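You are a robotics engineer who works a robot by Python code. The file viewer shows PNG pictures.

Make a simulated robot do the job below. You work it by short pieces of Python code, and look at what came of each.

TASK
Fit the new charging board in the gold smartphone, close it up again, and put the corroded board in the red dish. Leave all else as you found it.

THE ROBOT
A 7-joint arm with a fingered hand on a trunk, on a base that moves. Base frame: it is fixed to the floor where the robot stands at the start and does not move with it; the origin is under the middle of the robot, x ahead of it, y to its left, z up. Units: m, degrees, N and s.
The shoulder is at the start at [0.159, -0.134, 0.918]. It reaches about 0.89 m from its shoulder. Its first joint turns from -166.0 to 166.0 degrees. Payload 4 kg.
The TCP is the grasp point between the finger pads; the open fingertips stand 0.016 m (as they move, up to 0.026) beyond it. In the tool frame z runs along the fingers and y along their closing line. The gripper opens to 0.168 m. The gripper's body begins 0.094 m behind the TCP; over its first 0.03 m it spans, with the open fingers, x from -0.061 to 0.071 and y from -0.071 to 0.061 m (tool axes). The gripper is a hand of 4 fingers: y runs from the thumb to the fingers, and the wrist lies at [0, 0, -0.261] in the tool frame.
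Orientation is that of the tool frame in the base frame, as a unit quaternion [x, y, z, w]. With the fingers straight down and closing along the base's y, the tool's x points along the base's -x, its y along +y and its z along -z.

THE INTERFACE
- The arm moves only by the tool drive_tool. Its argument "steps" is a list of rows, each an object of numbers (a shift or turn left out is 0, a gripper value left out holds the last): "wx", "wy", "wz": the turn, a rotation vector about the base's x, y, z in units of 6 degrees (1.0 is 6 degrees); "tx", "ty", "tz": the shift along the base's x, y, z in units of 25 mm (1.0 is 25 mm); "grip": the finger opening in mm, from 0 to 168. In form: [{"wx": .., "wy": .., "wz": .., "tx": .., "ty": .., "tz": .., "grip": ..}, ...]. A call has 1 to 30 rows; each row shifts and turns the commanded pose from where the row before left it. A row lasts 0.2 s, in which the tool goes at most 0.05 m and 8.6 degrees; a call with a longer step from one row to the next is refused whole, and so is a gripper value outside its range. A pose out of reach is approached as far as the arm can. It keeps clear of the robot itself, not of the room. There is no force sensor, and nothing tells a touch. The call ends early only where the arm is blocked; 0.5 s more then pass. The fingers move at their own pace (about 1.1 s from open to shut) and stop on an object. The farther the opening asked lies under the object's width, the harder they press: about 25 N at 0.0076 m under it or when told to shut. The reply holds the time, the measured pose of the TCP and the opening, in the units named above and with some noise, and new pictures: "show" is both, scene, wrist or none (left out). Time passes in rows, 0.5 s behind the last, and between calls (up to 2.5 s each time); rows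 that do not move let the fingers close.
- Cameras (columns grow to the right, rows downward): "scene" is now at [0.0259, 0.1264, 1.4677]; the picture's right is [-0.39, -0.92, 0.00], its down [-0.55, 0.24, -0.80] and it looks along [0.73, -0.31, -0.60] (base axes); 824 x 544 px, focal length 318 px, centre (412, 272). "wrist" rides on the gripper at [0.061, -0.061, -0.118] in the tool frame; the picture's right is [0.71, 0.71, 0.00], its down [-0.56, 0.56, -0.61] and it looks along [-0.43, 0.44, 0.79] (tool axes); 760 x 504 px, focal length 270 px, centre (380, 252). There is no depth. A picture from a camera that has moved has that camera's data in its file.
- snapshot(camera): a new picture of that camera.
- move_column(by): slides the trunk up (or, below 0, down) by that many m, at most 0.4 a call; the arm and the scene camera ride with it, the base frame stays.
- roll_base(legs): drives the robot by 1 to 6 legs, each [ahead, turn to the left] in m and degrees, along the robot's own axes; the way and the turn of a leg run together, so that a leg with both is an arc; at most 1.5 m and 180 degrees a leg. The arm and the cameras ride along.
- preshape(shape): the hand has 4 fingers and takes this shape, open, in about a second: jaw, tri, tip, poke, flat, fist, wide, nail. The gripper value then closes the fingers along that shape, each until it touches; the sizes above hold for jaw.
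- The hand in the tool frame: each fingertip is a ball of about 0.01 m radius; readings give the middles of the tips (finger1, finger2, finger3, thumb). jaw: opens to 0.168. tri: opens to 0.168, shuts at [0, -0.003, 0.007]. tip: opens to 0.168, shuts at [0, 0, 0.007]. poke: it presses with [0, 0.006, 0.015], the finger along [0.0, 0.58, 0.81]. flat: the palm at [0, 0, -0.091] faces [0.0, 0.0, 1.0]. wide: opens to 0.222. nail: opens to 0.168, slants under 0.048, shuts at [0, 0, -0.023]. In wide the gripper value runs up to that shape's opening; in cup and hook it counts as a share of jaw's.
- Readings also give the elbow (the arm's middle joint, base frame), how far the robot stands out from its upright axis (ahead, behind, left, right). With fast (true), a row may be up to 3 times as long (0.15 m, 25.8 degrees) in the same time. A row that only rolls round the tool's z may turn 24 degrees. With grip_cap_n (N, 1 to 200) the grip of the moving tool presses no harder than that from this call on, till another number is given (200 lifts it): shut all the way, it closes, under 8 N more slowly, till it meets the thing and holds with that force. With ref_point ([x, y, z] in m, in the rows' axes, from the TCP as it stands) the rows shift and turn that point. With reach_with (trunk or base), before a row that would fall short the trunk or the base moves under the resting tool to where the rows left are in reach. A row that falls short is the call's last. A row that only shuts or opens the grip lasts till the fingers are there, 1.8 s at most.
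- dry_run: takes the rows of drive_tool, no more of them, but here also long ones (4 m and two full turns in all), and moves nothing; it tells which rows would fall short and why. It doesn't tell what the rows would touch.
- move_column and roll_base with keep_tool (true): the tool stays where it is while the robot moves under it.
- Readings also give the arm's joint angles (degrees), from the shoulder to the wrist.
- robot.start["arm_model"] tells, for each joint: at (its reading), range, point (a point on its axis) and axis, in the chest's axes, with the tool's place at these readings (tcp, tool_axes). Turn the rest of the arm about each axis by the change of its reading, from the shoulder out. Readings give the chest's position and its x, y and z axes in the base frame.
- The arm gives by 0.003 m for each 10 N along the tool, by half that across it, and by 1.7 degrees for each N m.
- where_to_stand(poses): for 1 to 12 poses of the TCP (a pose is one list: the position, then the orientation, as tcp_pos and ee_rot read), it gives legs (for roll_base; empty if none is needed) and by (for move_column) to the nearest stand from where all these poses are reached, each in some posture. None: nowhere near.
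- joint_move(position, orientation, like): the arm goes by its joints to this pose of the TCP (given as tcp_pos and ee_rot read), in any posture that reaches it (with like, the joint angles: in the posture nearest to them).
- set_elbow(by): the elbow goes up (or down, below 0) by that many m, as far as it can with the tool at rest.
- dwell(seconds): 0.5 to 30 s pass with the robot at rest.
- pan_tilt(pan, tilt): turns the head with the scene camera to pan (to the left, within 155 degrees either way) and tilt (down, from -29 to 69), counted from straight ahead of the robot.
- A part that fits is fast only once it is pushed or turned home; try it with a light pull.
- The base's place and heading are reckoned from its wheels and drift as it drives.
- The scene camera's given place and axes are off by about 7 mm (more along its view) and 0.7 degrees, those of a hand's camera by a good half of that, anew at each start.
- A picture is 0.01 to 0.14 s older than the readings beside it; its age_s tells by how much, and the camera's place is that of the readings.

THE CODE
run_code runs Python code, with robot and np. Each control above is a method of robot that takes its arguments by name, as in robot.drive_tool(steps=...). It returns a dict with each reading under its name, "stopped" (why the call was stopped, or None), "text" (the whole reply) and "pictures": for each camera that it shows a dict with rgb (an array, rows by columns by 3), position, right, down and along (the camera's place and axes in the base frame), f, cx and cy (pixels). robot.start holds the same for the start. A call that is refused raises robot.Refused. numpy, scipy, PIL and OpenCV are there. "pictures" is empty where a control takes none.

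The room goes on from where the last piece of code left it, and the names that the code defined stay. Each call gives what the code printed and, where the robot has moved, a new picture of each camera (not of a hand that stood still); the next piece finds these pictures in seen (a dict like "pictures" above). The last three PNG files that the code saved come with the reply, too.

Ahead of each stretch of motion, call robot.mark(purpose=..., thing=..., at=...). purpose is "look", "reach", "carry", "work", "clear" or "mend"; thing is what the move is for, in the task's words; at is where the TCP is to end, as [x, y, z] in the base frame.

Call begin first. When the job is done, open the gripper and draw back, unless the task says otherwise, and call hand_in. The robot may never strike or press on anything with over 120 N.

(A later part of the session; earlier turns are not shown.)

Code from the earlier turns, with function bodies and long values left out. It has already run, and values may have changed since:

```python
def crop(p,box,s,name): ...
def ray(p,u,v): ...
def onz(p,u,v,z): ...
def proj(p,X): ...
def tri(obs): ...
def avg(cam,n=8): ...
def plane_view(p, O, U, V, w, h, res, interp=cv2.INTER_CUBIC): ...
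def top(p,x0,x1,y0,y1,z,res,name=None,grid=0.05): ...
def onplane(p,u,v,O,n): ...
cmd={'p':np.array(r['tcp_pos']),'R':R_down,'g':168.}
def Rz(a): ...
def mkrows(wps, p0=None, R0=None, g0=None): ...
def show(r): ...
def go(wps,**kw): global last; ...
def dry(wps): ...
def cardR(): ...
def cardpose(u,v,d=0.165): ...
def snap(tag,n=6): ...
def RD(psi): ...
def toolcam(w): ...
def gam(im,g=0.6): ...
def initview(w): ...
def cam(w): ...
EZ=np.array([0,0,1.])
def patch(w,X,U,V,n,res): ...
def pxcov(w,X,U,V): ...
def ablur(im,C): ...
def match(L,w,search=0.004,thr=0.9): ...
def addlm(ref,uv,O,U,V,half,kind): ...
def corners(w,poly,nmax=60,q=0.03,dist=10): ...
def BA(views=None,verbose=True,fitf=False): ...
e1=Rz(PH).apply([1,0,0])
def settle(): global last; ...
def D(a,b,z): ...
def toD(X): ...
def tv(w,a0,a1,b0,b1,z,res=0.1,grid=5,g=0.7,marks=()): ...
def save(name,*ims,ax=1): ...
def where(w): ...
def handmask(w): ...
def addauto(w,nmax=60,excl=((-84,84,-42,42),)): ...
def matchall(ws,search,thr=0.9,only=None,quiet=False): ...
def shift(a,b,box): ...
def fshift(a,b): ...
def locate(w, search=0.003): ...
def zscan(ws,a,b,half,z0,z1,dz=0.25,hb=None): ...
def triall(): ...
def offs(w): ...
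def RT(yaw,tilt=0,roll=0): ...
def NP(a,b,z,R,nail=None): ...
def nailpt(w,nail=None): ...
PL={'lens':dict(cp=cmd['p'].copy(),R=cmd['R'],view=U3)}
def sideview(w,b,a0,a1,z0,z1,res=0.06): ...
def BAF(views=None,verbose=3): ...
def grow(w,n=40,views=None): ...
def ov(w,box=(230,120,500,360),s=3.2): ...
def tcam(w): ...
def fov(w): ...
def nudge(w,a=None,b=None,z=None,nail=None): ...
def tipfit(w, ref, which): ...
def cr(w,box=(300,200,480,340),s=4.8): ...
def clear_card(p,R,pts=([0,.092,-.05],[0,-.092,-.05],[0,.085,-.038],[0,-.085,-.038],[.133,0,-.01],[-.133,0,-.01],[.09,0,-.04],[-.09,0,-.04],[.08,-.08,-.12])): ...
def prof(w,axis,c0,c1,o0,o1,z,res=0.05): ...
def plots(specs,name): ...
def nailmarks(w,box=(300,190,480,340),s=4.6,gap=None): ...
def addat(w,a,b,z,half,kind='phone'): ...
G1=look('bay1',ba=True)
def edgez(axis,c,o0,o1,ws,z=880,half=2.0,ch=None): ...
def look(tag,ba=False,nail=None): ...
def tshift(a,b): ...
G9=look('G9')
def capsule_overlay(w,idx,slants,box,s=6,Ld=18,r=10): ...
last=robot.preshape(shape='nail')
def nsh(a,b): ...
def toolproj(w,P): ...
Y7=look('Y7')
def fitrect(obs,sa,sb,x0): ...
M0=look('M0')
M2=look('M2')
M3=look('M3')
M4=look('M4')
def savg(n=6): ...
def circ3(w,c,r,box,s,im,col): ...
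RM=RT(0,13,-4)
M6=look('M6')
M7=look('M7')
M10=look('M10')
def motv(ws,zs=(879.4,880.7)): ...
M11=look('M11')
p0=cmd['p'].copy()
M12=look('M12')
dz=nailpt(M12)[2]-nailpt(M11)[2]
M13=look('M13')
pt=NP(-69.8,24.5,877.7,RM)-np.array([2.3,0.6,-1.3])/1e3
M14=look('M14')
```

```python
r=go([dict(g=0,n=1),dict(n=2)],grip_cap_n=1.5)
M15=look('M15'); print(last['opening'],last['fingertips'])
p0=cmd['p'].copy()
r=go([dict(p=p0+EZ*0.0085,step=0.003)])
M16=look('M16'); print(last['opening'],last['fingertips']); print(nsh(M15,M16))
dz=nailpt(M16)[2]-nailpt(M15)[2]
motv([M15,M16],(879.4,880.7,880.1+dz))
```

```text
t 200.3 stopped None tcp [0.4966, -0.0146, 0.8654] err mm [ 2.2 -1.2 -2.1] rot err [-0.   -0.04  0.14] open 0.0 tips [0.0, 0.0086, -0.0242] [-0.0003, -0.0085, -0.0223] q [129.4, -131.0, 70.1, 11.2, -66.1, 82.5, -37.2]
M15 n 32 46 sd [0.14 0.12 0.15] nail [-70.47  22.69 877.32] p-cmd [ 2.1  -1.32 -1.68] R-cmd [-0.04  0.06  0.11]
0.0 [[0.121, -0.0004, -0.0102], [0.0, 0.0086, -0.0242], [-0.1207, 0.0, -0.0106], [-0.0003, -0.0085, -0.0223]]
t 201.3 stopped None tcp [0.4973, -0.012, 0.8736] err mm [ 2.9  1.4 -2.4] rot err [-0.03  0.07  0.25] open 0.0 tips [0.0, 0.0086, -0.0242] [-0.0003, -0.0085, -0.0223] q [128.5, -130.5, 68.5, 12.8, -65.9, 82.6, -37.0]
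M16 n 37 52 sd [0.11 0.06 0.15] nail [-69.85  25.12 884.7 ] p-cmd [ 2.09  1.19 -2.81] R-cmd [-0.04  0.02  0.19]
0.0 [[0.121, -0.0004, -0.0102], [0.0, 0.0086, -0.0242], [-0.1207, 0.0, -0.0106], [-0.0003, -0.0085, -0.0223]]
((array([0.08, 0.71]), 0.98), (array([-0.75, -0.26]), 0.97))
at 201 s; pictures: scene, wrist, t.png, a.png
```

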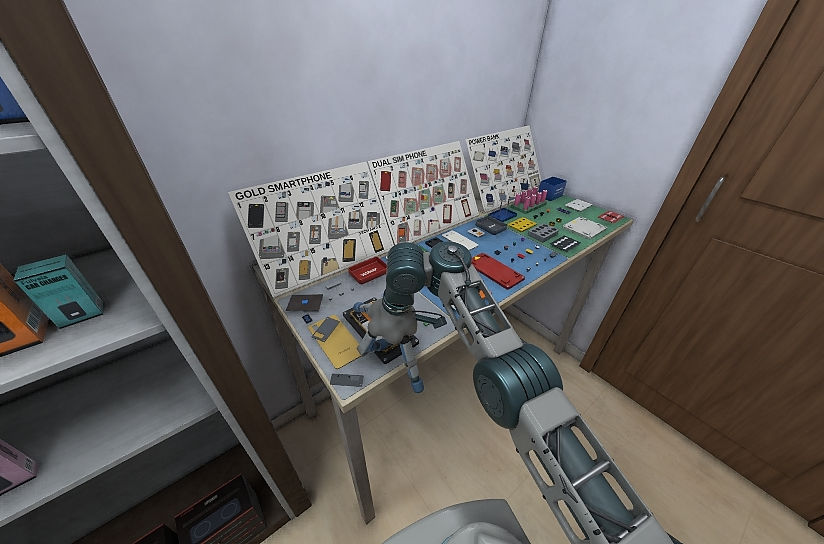

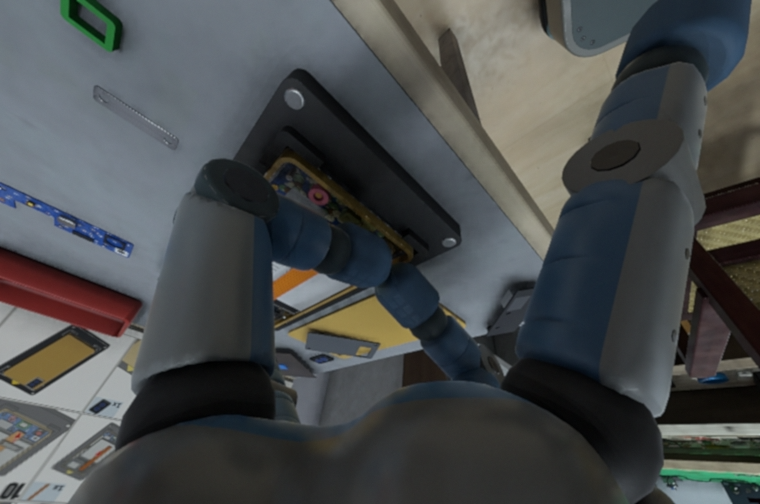

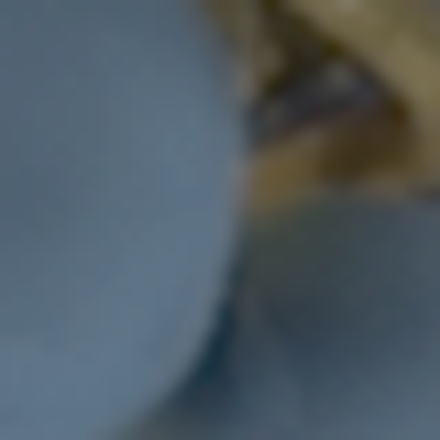

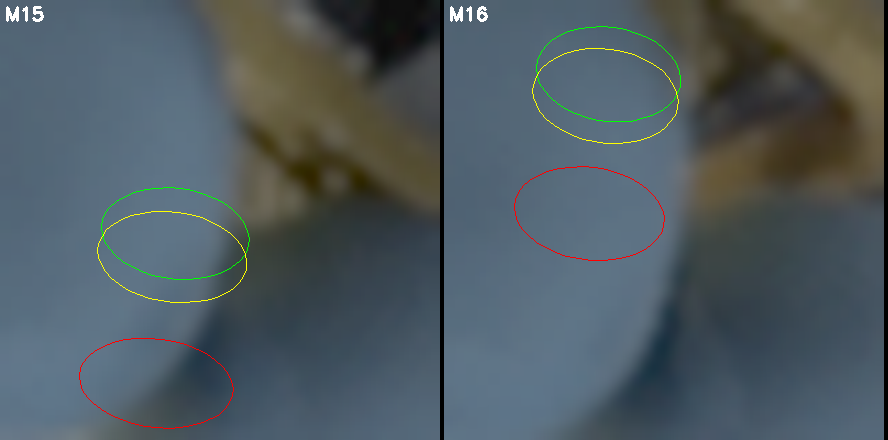

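```python
RM=RT(0,13,-10)
o=np.array([2.4,0.9,-1.4])/1e3
pt=NP(-68.9,24.9,876.3,RM)-o
r=go([dict(g=6.5,p=NP(-68.9,24.9,883,RM)-o,R=RM,n=2),dict(n=1)])
M17=look('M17'); print(last['opening'],last['fingertips'])
pt=nudge(M17,-69.1,24.9,875.7)
r=go([dict(p=pt+EZ*0.003,n=1),dict(p=pt,n=2)])
M18=look('M18'); print(last['opening'],last['fingertips']); print(nsh(M17,M18))
motv([M17,M18])
```

```text
t 202.2 stopped None tcp [0.4979, -0.0095, 0.8715] err mm [ 3.2  2.4 -1.6] rot err [-0.06  0.21 -0.14] open 0.006 tips [-0.0005, 0.0123, -0.0227] [-0.0001, -0.0128, -0.0231] q [125.7, -125.4, 65.4, 20.4, -67.4, 75.9, -38.4]
M17 n 25 38 sd [0.19 0.1  0.26] nail [-68.7   25.03 882.28] p-cmd [ 2.5   1.06 -2.13] R-cmd [-0.06  0.31 -0.06]
0.006 [[0.1243, 0.0003, -0.0122], [-0.0005, 0.0123, -0.0227], [-0.1241, 0.0006, -0.0131], [-0.0001, -0.0128, -0.0231]]
t 203.0 stopped None tcp [0.4962, -0.0119, 0.8655] err mm [ 1.9  0.3 -1. ] rot err [-0.19  0.18 -0.04] open 0.0065 tips [-0.0005, 0.0123, -0.0227] [-0.0007, -0.0115, -0.024] q [126.8, -126.2, 66.6, 19.1, -67.5, 76.0, -38.4]
M18 n 25 38 sd [0.25 0.16 0.23] nail [-69.8   25.15 877.26] p-cmd [ 1.78  1.11 -0.56] R-cmd [-0.09  0.23 -0.06]
0.0065 [[0.1243, 0.0003, -0.0122], [-0.0005, 0.0123, -0.0227], [-0.1241, 0.0006, -0.0131], [-0.0007, -0.0115, -0.024]]
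((array([0.2 , 0.47]), 0.98), (array([-0.15,  0.36]), 0.98))
at 203 s; pictures: scene, wrist, t.png, a.png
```

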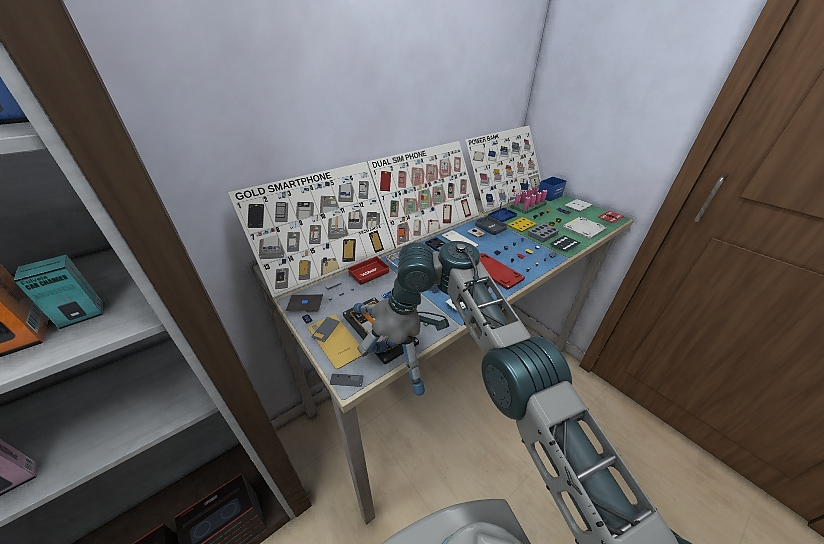

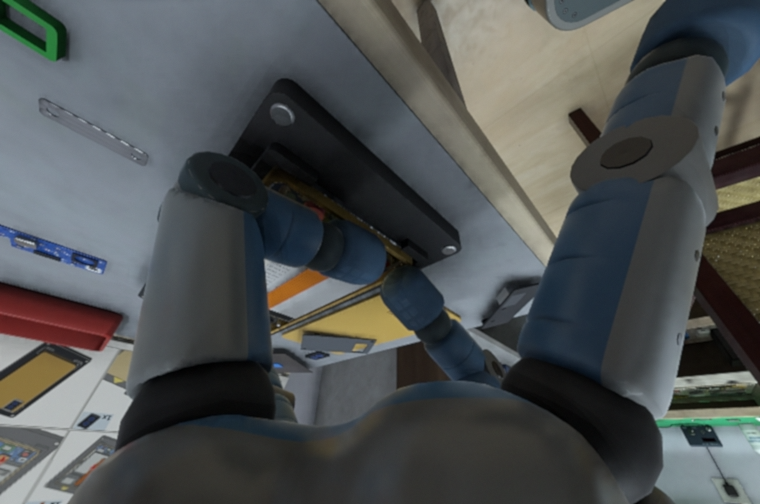

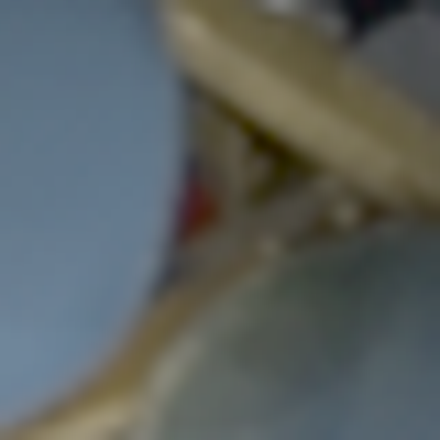

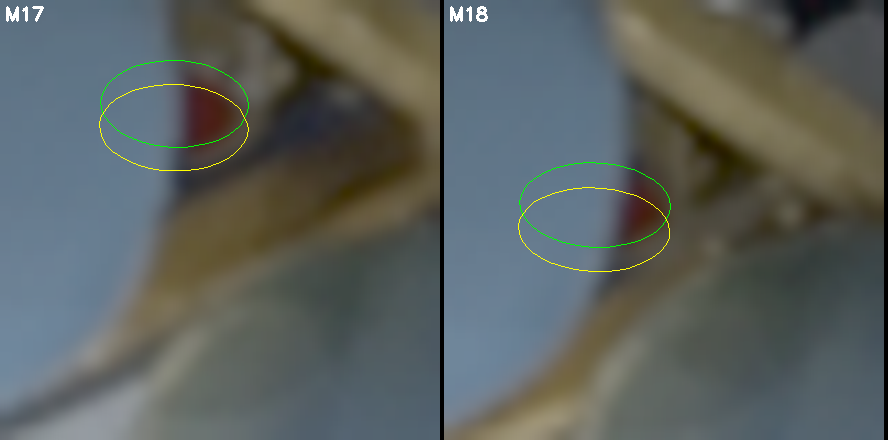

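```python
r=go([dict(p=cmd['p']-EZ*0.0016+e1*0.0007,n=2)])
M19=look('M19'); print(last['opening'],last['fingertips']); print(nsh(M17,M19))
r=go([dict(g=0,n=1),dict(n=3)],grip_cap_n=2.5)
M20=look('M20'); print(last['opening'],last['fingertips'])
motv([M19,M20,M3])
```

```text
t 203.9 stopped None tcp [0.497, -0.0106, 0.866] err mm [2.  1.4 1.1] rot err [-0.17  0.07 -0.05] open 0.0067 tips [-0.0004, 0.013, -0.0238] [-0.0007, -0.0115, -0.024] q [126.6, -126.2, 66.9, 18.7, -67.3, 76.1, -38.5]
M19 n 24 37 sd [0.17 0.1  0.22] nail [-68.6   24.84 876.7 ] p-cmd [2.36 0.91 0.47] R-cmd [-0.24  0.16 -0.13]
0.0067 [[0.1243, 0.0003, -0.0122], [-0.0004, 0.013, -0.0238], [-0.1241, 0.0006, -0.0131], [-0.0007, -0.0115, -0.024]]
((array([1.73, 2.04]), 0.97), (array([0.89, 1.66]), 0.97))
t 205.1 stopped None tcp [0.4971, -0.0128, 0.8641] err mm [ 2.1 -0.8 -0.8] rot err [-0.19  0.18 -0.04] open 0.0021 tips [0.0001, 0.0103, -0.024] [0.0, -0.0086, -0.0249] q [126.7, -126.1, 66.9, 18.8, -67.4, 76.0, -38.6]
M20 n 23 39 sd [0.19 0.1  0.23] nail [-68.74  24.33 875.94] p-cmd [ 2.34  0.39 -0.29] R-cmd [-0.19  0.2  -0.15]
0.0021 [[0.1183, 0.0003, -0.0082], [0.0001, 0.0103, -0.024], [-0.1159, -0.0006, -0.0045], [0.0, -0.0086, -0.0249]]
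at 205 s; pictures: scene, wrist, t.png, a.png
```

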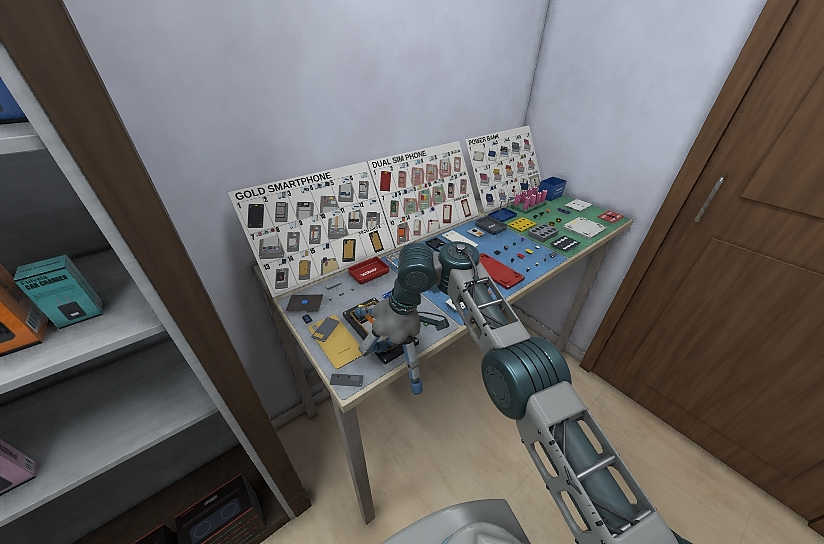

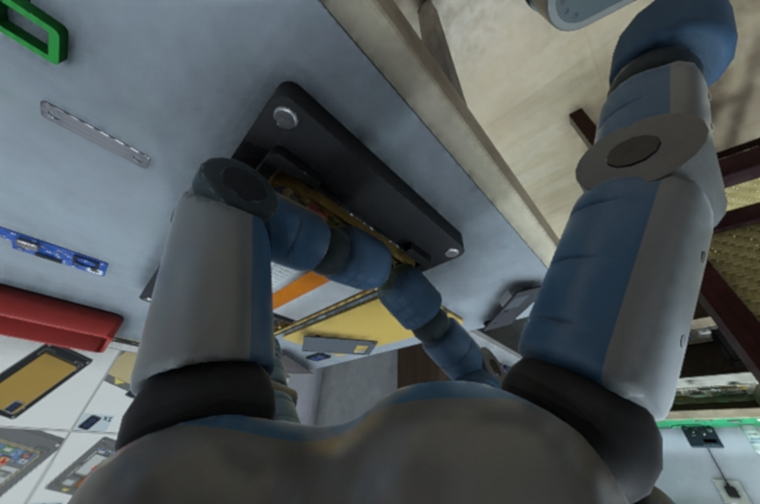

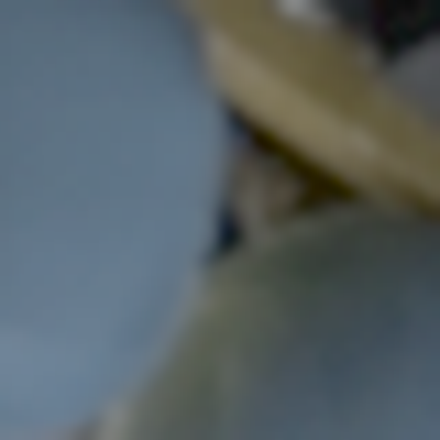

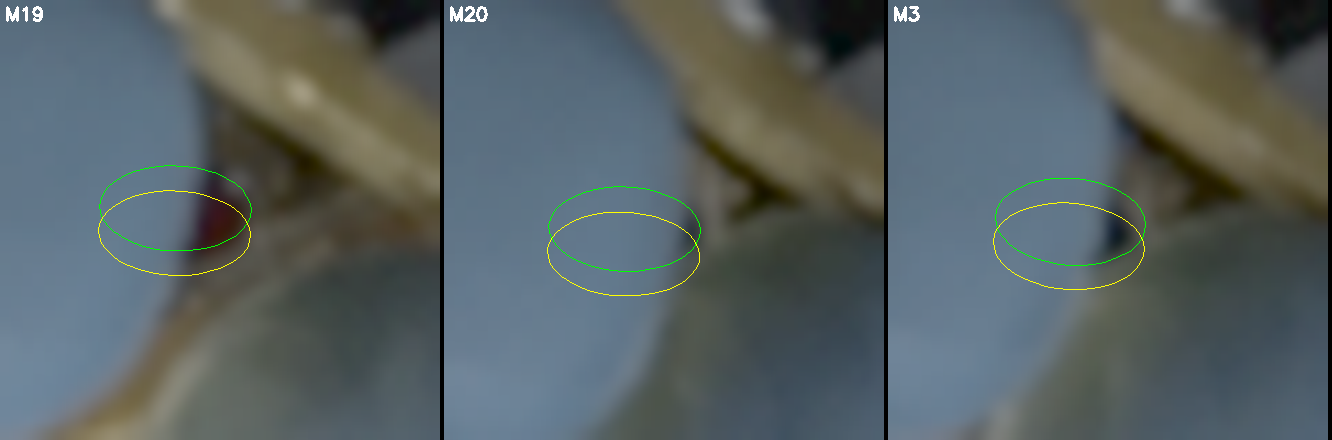

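```python
p0=cmd['p'].copy()
r=go([dict(p=p0+EZ*0.0095,step=0.003)],grip_cap_n=2)
M21=look('M21'); print(last['opening'],last['fingertips']); print(nsh(M20,M21))
dz=nailpt(M21)[2]-nailpt(M20)[2]
motv([M20,M21,M4],(879.4,880.7,878.5+dz))
```

```text
t 206.2 stopped None tcp [0.4969, -0.011, 0.8721] err mm [ 1.9  1.  -2.3] rot err [-0.08  0.19 -0.03] open 0.0012 tips [0.0001, 0.0103, -0.024] [-0.0002, -0.0084, -0.0245] q [125.6, -125.3, 65.4, 20.3, -67.4, 76.0, -38.3]
M21 n 27 42 sd [0.18 0.09 0.25] nail [-68.51  25.35 882.44] p-cmd [ 2.29  1.46 -3.29] R-cmd [-0.06  0.29 -0.08]
0.0012 [[0.1154, 0.0, -0.0054], [0.0001, 0.0103, -0.024], [-0.1155, 0.0002, -0.0052], [-0.0002, -0.0084, -0.0245]]
((array([ 0.25, -0.43]), 0.96), (array([-0.34, -0.46]), 0.95))
at 206 s; pictures: scene, wrist, t.png, a.png
```

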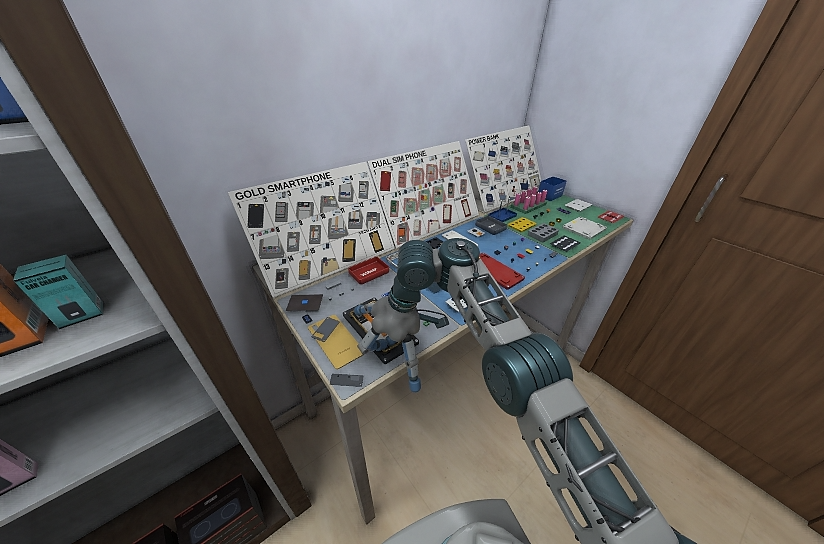

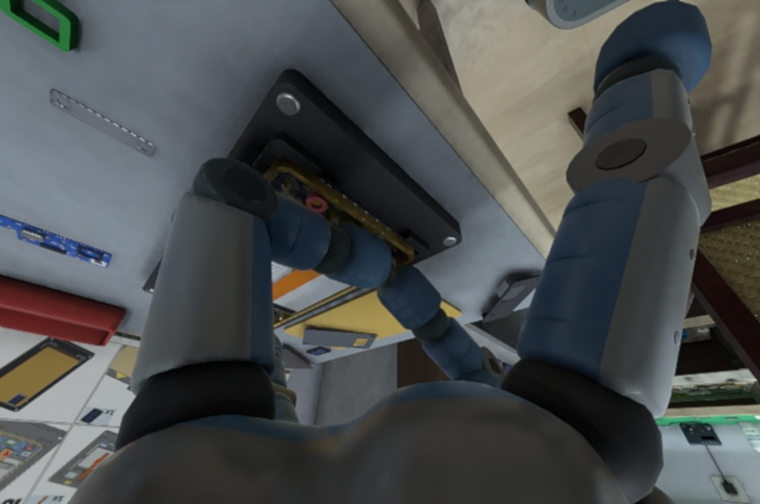

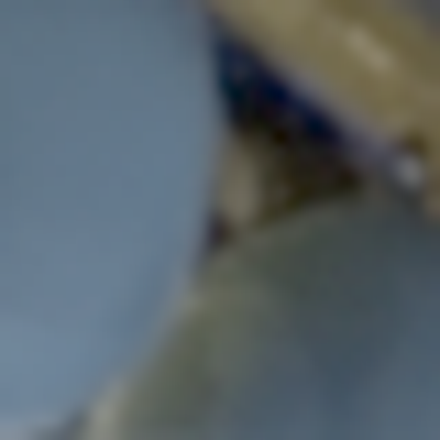

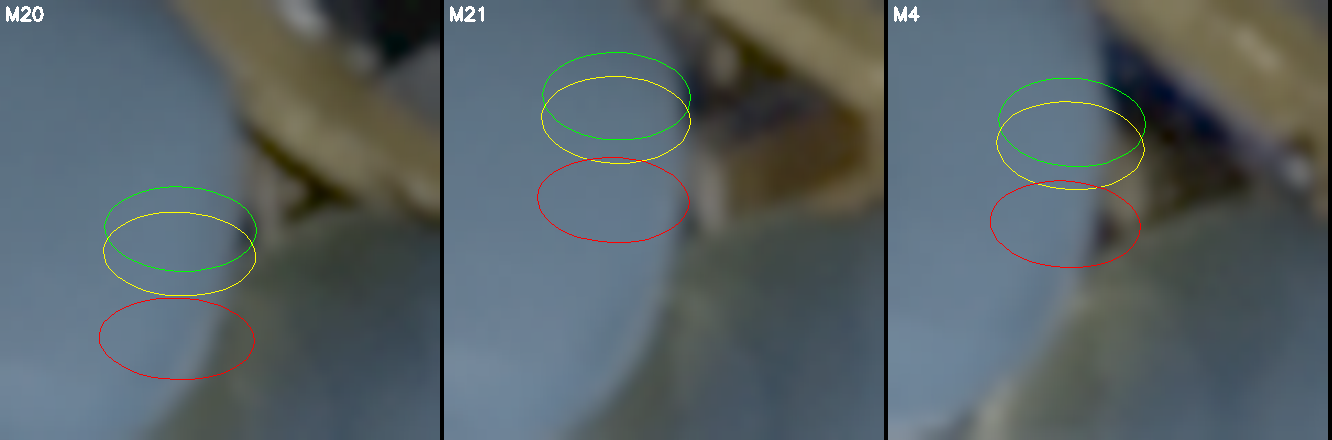

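```python
save('a.png',*[np.array(crop(gam(w['rgb'],0.5),(270,160,430,290),4,'/tmp/t.png')) for w in (M4,M21)])
save('b.png',*[np.array(crop(gam(w['rgb'],0.5),(270,160,430,290),4,'/tmp/t.png')) for w in (M0,M17)])
save('c.png',tv(M6,-85,-50,-40,40,875.4,res=0.08),tv(Y7,-85,-50,-40,40,875.4,res=0.08),ax=0)
```

```text
at 206 s; pictures: t.png, b.png, c.png
```

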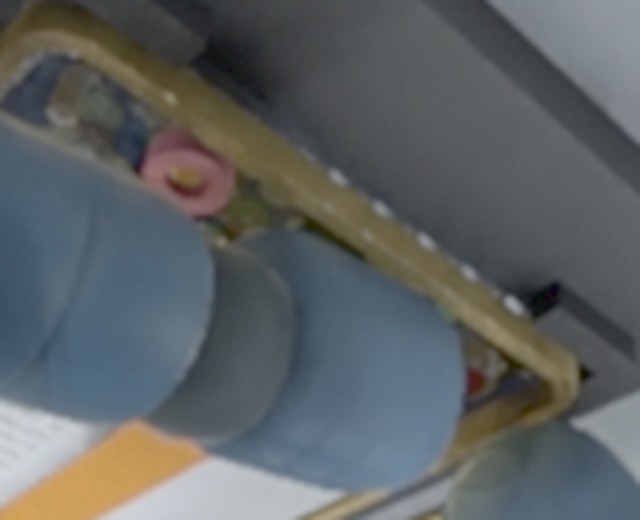

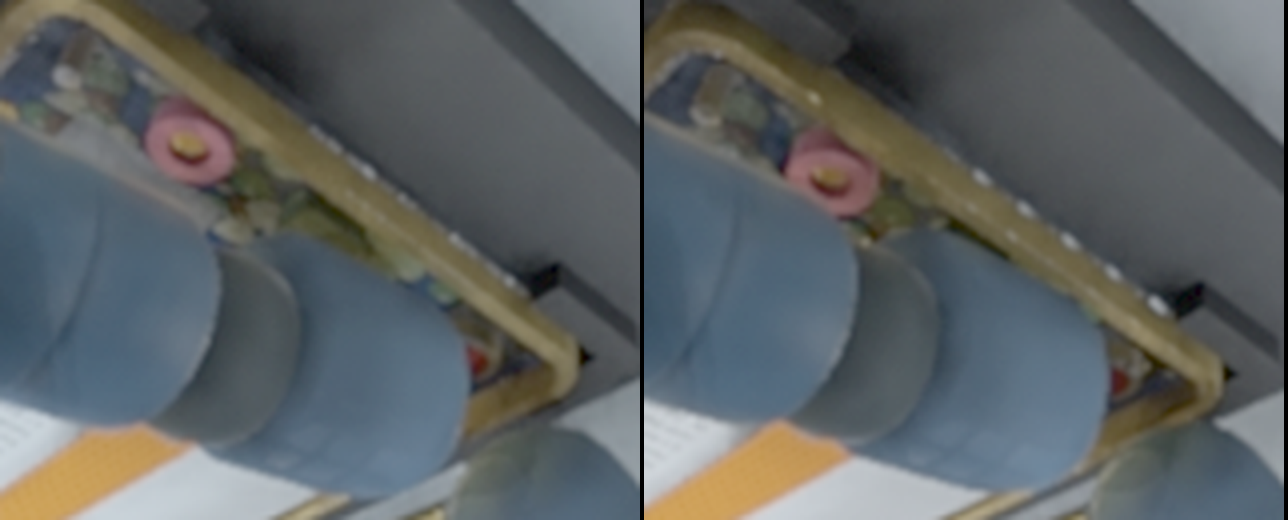

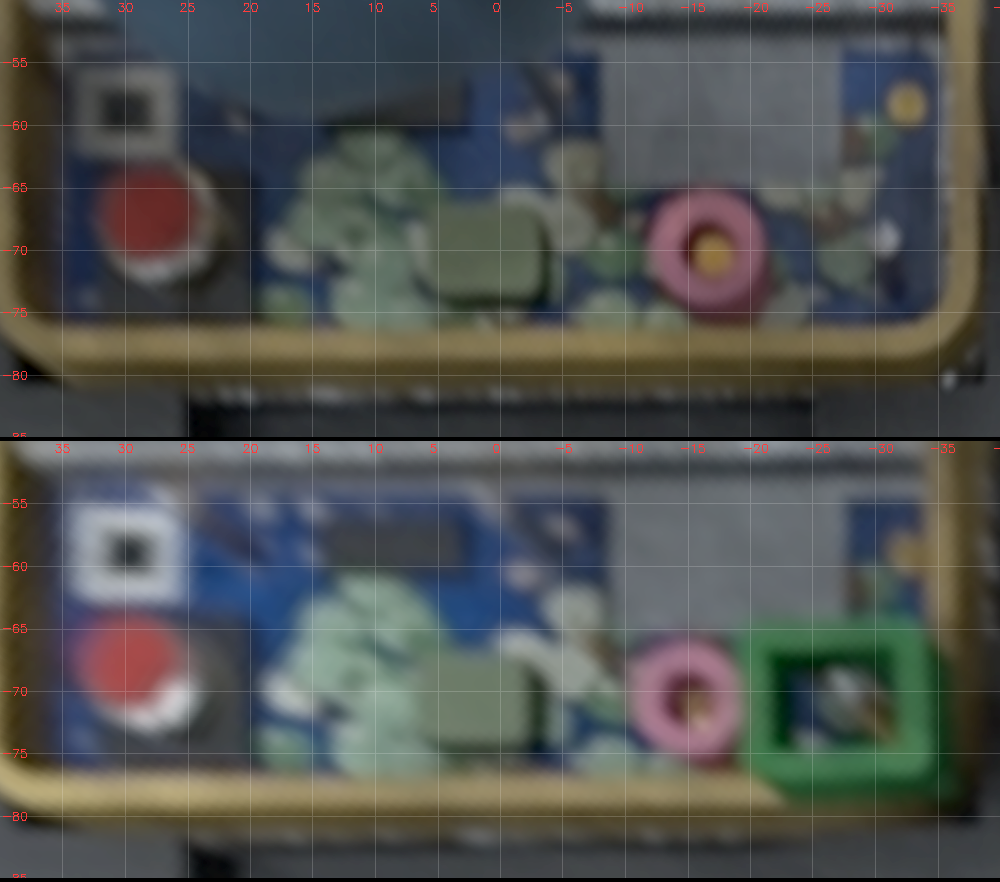

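```python
A_=[np.array(crop(gam(w['rgb'],0.5),(270,160,430,290),4,'/tmp/t.png')) for w in (M4,M21)]
save('b.png',*A_)
save('c.png',*[tv(w,-85,-60,5,42,879.8,res=0.06) for w in (M4,M21)])
```

```text
at 206 s; pictures: t.png, b.png, c.png
```

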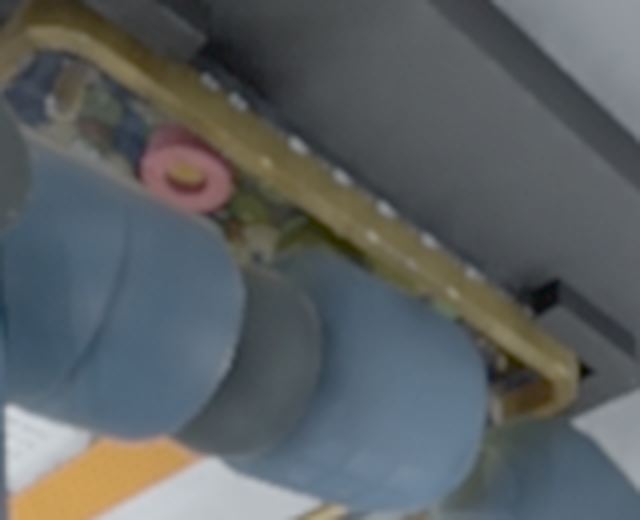

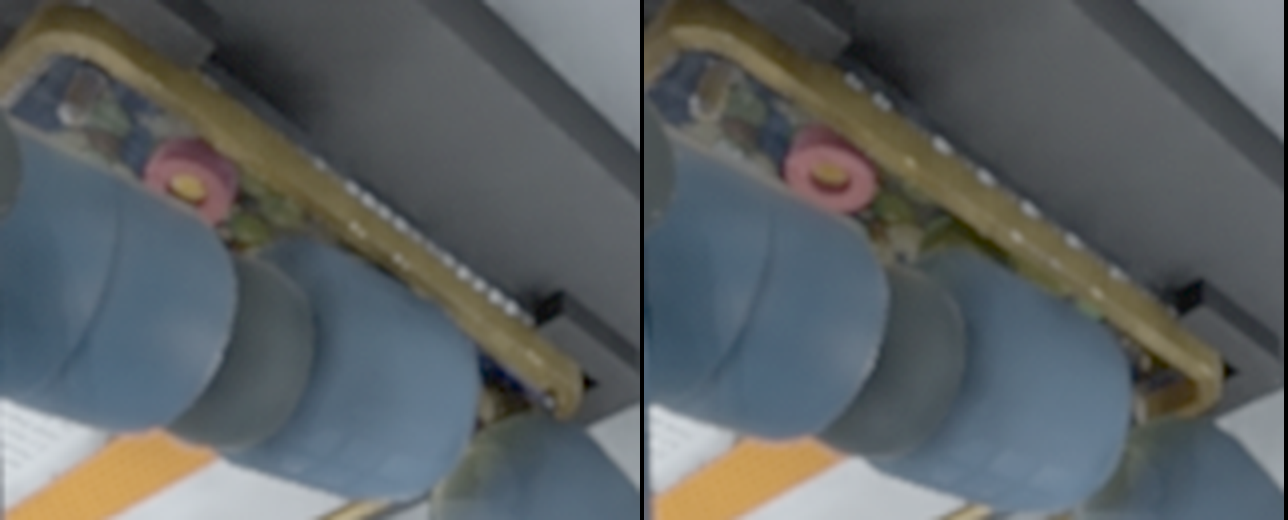

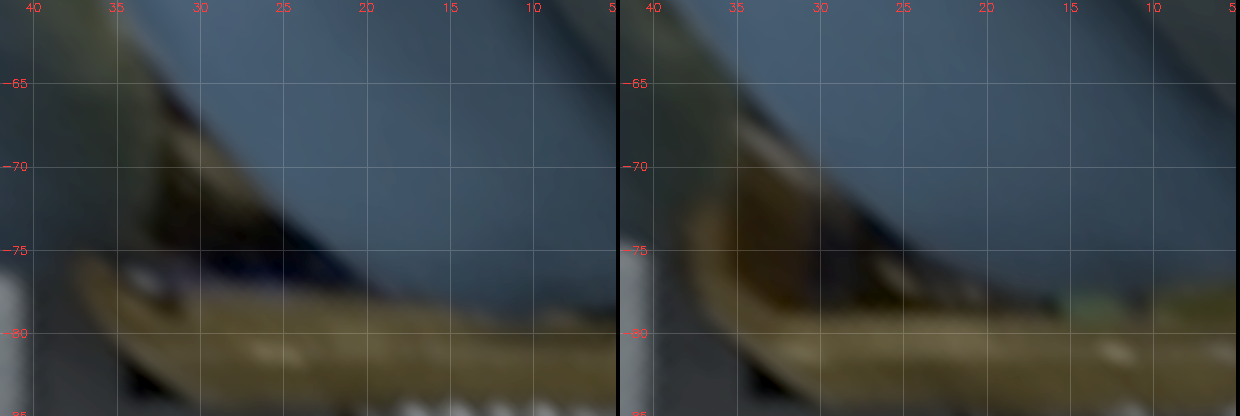

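```python
PL['motor']=dict(grip=M20,lift=M21,orig=M2,R=RM)
o=np.array([2.8,1.4,-2.4])/1e3
pt=NP(-82,-106,863.2,RM)-o
robot.mark(purpose='carry',thing='vibration motor',at=list(pt))
wps=[dict(p=NP(-69,23,888,RM)-o,n=1),dict(p=NP(-70,10,890,RM)-o,n=1),dict(p=NP(-78,-80,890,RM)-o,step=0.023),dict(p=NP(-82,-102,883,RM)-o,step=0.012),dict(p=NP(-82,-106,870,RM)-o,step=0.008),dict(p=pt,step=0.004)]
r=go(wps)
M22=look('M22'); print(last['opening'],last['fingertips']); print(nsh(M21,M22))
save('a.png',*[np.array(crop(gam(w['rgb'],0.5),(360,235,420,295),8,'/tmp/t.png')) for w in (M21,M22)])
```

```text
t 209.0 stopped None tcp [0.5165, -0.1409, 0.8527] err mm [ 1.4  1.4 -1.6] rot err [-0.27 -0.06 -0.07] open 0.0004 tips [-0.0006, 0.0095, -0.0222] [-0.0002, -0.0084, -0.0245] q [119.3, -104.9, 66.8, 22.1, -70.2, 74.1, -50.0]
M22 n 26 42 sd [0.3  0.21 0.22] nail [ -82.99 -105.82  863.27] p-cmd [ 1.82  1.28 -2.33] R-cmd [-0.2  -0.11 -0.09]
0.0004 [[0.1154, 0.0, -0.0054], [-0.0006, 0.0095, -0.0222], [-0.1155, 0.0002, -0.0052], [-0.0002, -0.0084, -0.0245]]
((array([0.36, 0.43]), 0.96), (array([-1.8 ,  0.32]), 0.8))
at 209 s; pictures: scene, wrist, t.png, a.png
```

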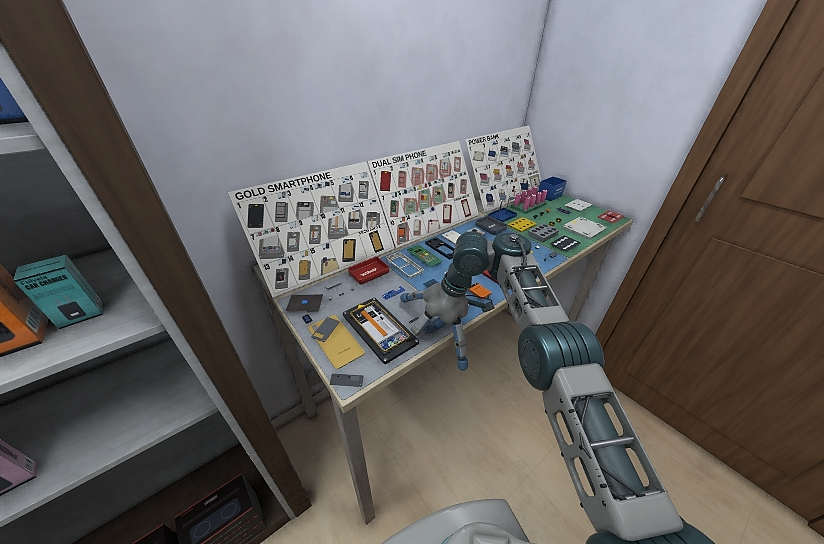

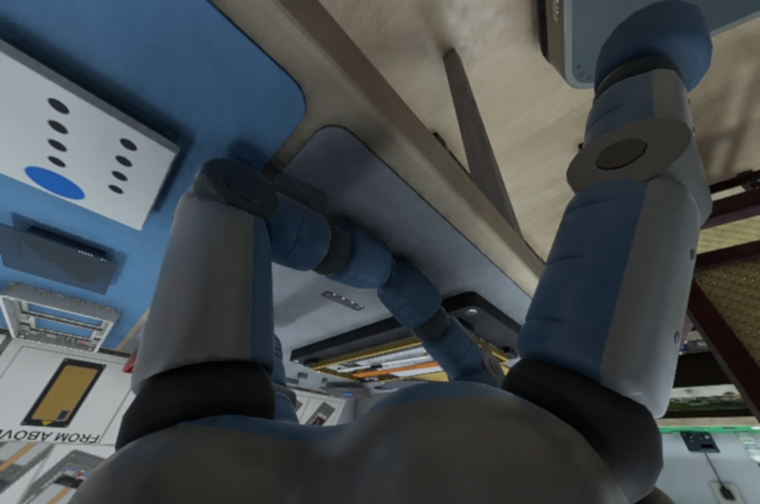

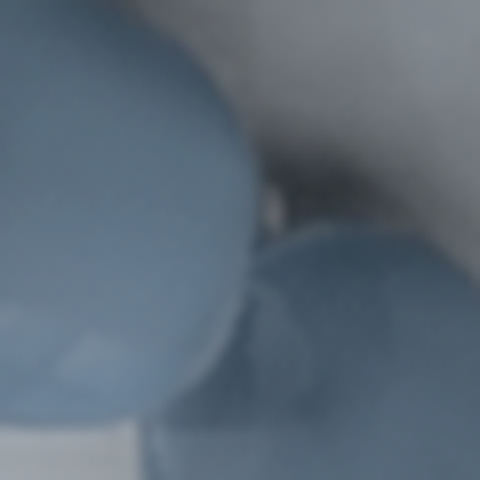

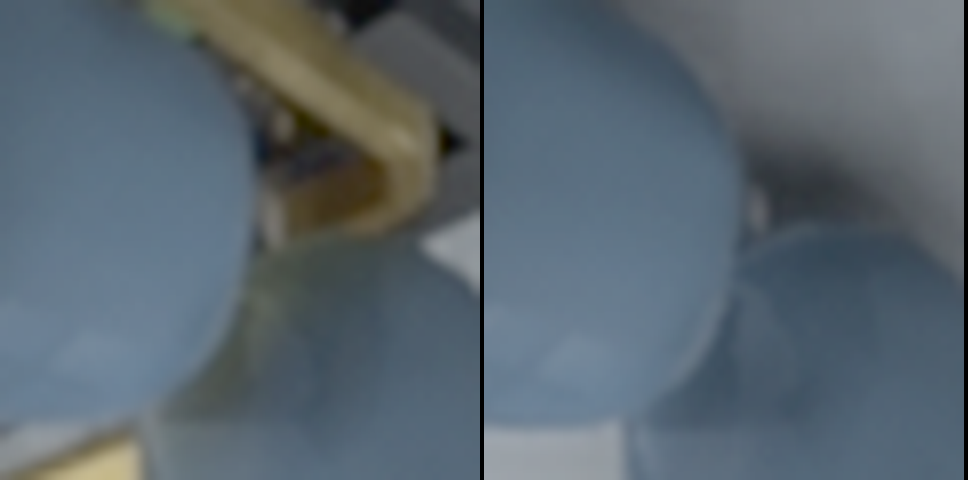

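```python
r=go([dict(p=cmd['p']-EZ*0.0018,n=1),dict(n=1)])
M23=look('M23'); PL['motor'].update(cp=cmd['p'].copy(),view=M23); print(nsh(M22,M23))
robot.mark(purpose='clear',thing='vibration motor',at=list(cmd['p']+EZ*0.03))
RQ=RT(0,13,0)
r=go([dict(g=7,n=1),dict(n=1),dict(p=cmd['p']+EZ*0.008,n=1),dict(p=NP(-76,-100,890,RQ)-o,R=RQ,step=0.012)])
M24=look('M24'); PL['motor']['after']=M24
save('a.png',cr(M24,(340,170,440,270),8))
save('b.png',tv(M24,-100,-50,-122,-92,865.2,res=0.06))
```

```text
t 209.4 stopped None tcp [0.5164, -0.141, 0.8515] err mm [ 1.3  1.3 -1. ] rot err [-0.27 -0.06 -0.07] open 0.0005 tips [-0.0006, 0.0095, -0.0222] [-0.0002, -0.0084, -0.0245] q [119.5, -105.1, 67.1, 21.7, -70.1, 74.1, -50.1]
M23 n 22 35 sd [0.34 0.35 0.37] nail [ -83.38 -105.79  862.75] p-cmd [ 1.43  1.2  -1.06] R-cmd [-0.25 -0.04 -0.07]
((array([0.01, 0.21]), 0.99), (array([-0.33,  0.7 ]), 0.93))
t 211.3 stopped None tcp [0.5217, -0.1358, 0.8791] err mm [ 1.8  1.2 -1.8] rot err [0.02 0.03 0.24] open 0.0064 tips [0.0002, 0.0126, -0.0233] [0.0004, -0.0127, -0.0244] q [121.8, -112.7, 67.6, 12.8, -67.1, 84.2, -46.6]
M24 n 36 74 sd [0.14 0.12 0.13] nail [-77.29 -99.46 891.27] p-cmd [ 1.42  1.63 -1.13] R-cmd [ 0.16 -0.01  0.09]
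at 211 s; pictures: scene, wrist, t.png, a.png, b.png
```

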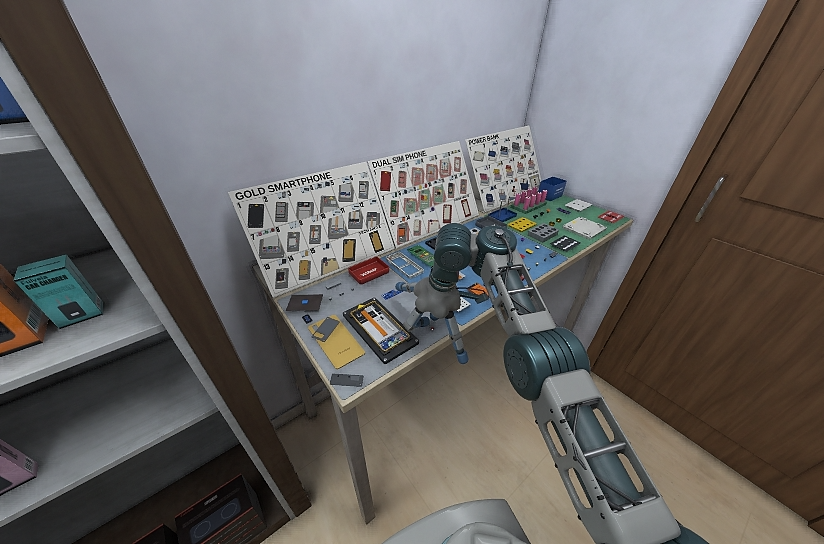

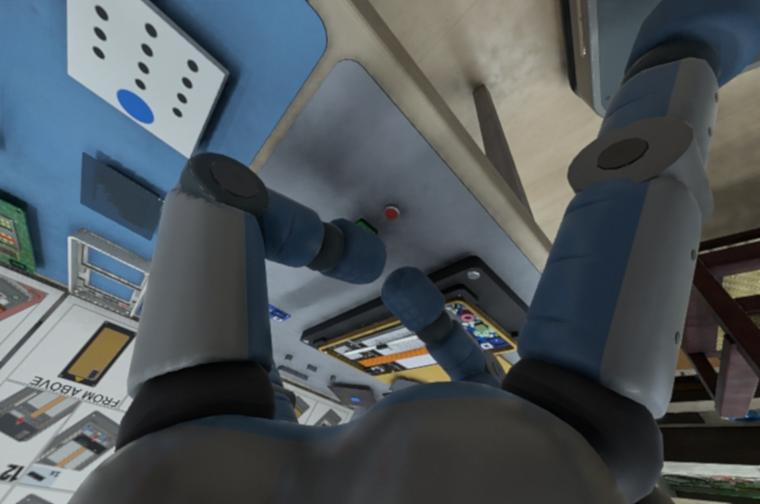

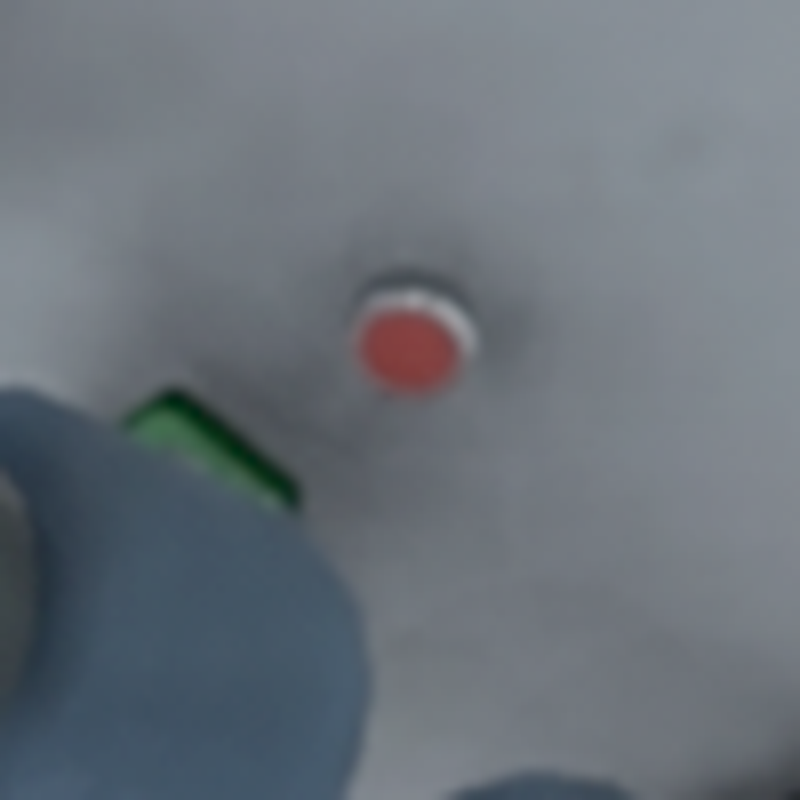

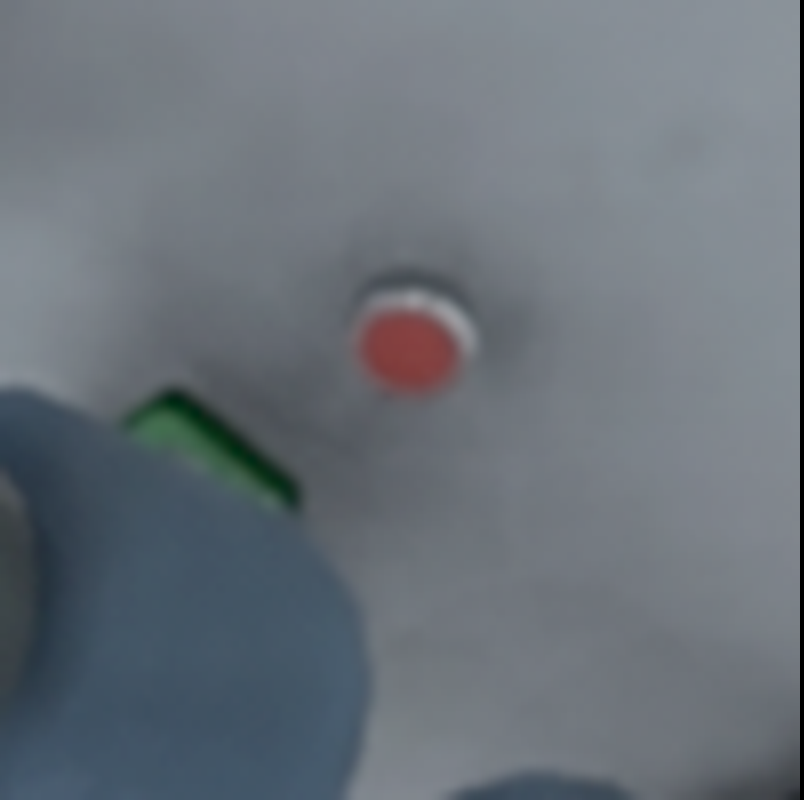

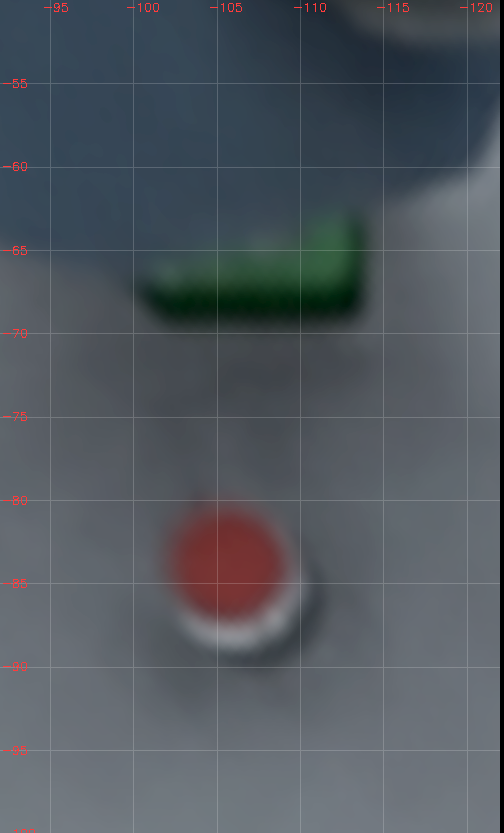

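```python
save('a.png',tv(M24,-85,-50,-40,40,875.4,res=0.08))
save('b.png',*[tv(w,72,108,-150,-68,862.4,res=0.08) for w in (G1,G9)],ax=0)
sc=savg(); save('c.png',np.array(crop(sc['rgb'],(365,325,420,365),14,'/tmp/t.png')))
```

```text
at 211 s; pictures: b.png, t.png, c.png
```

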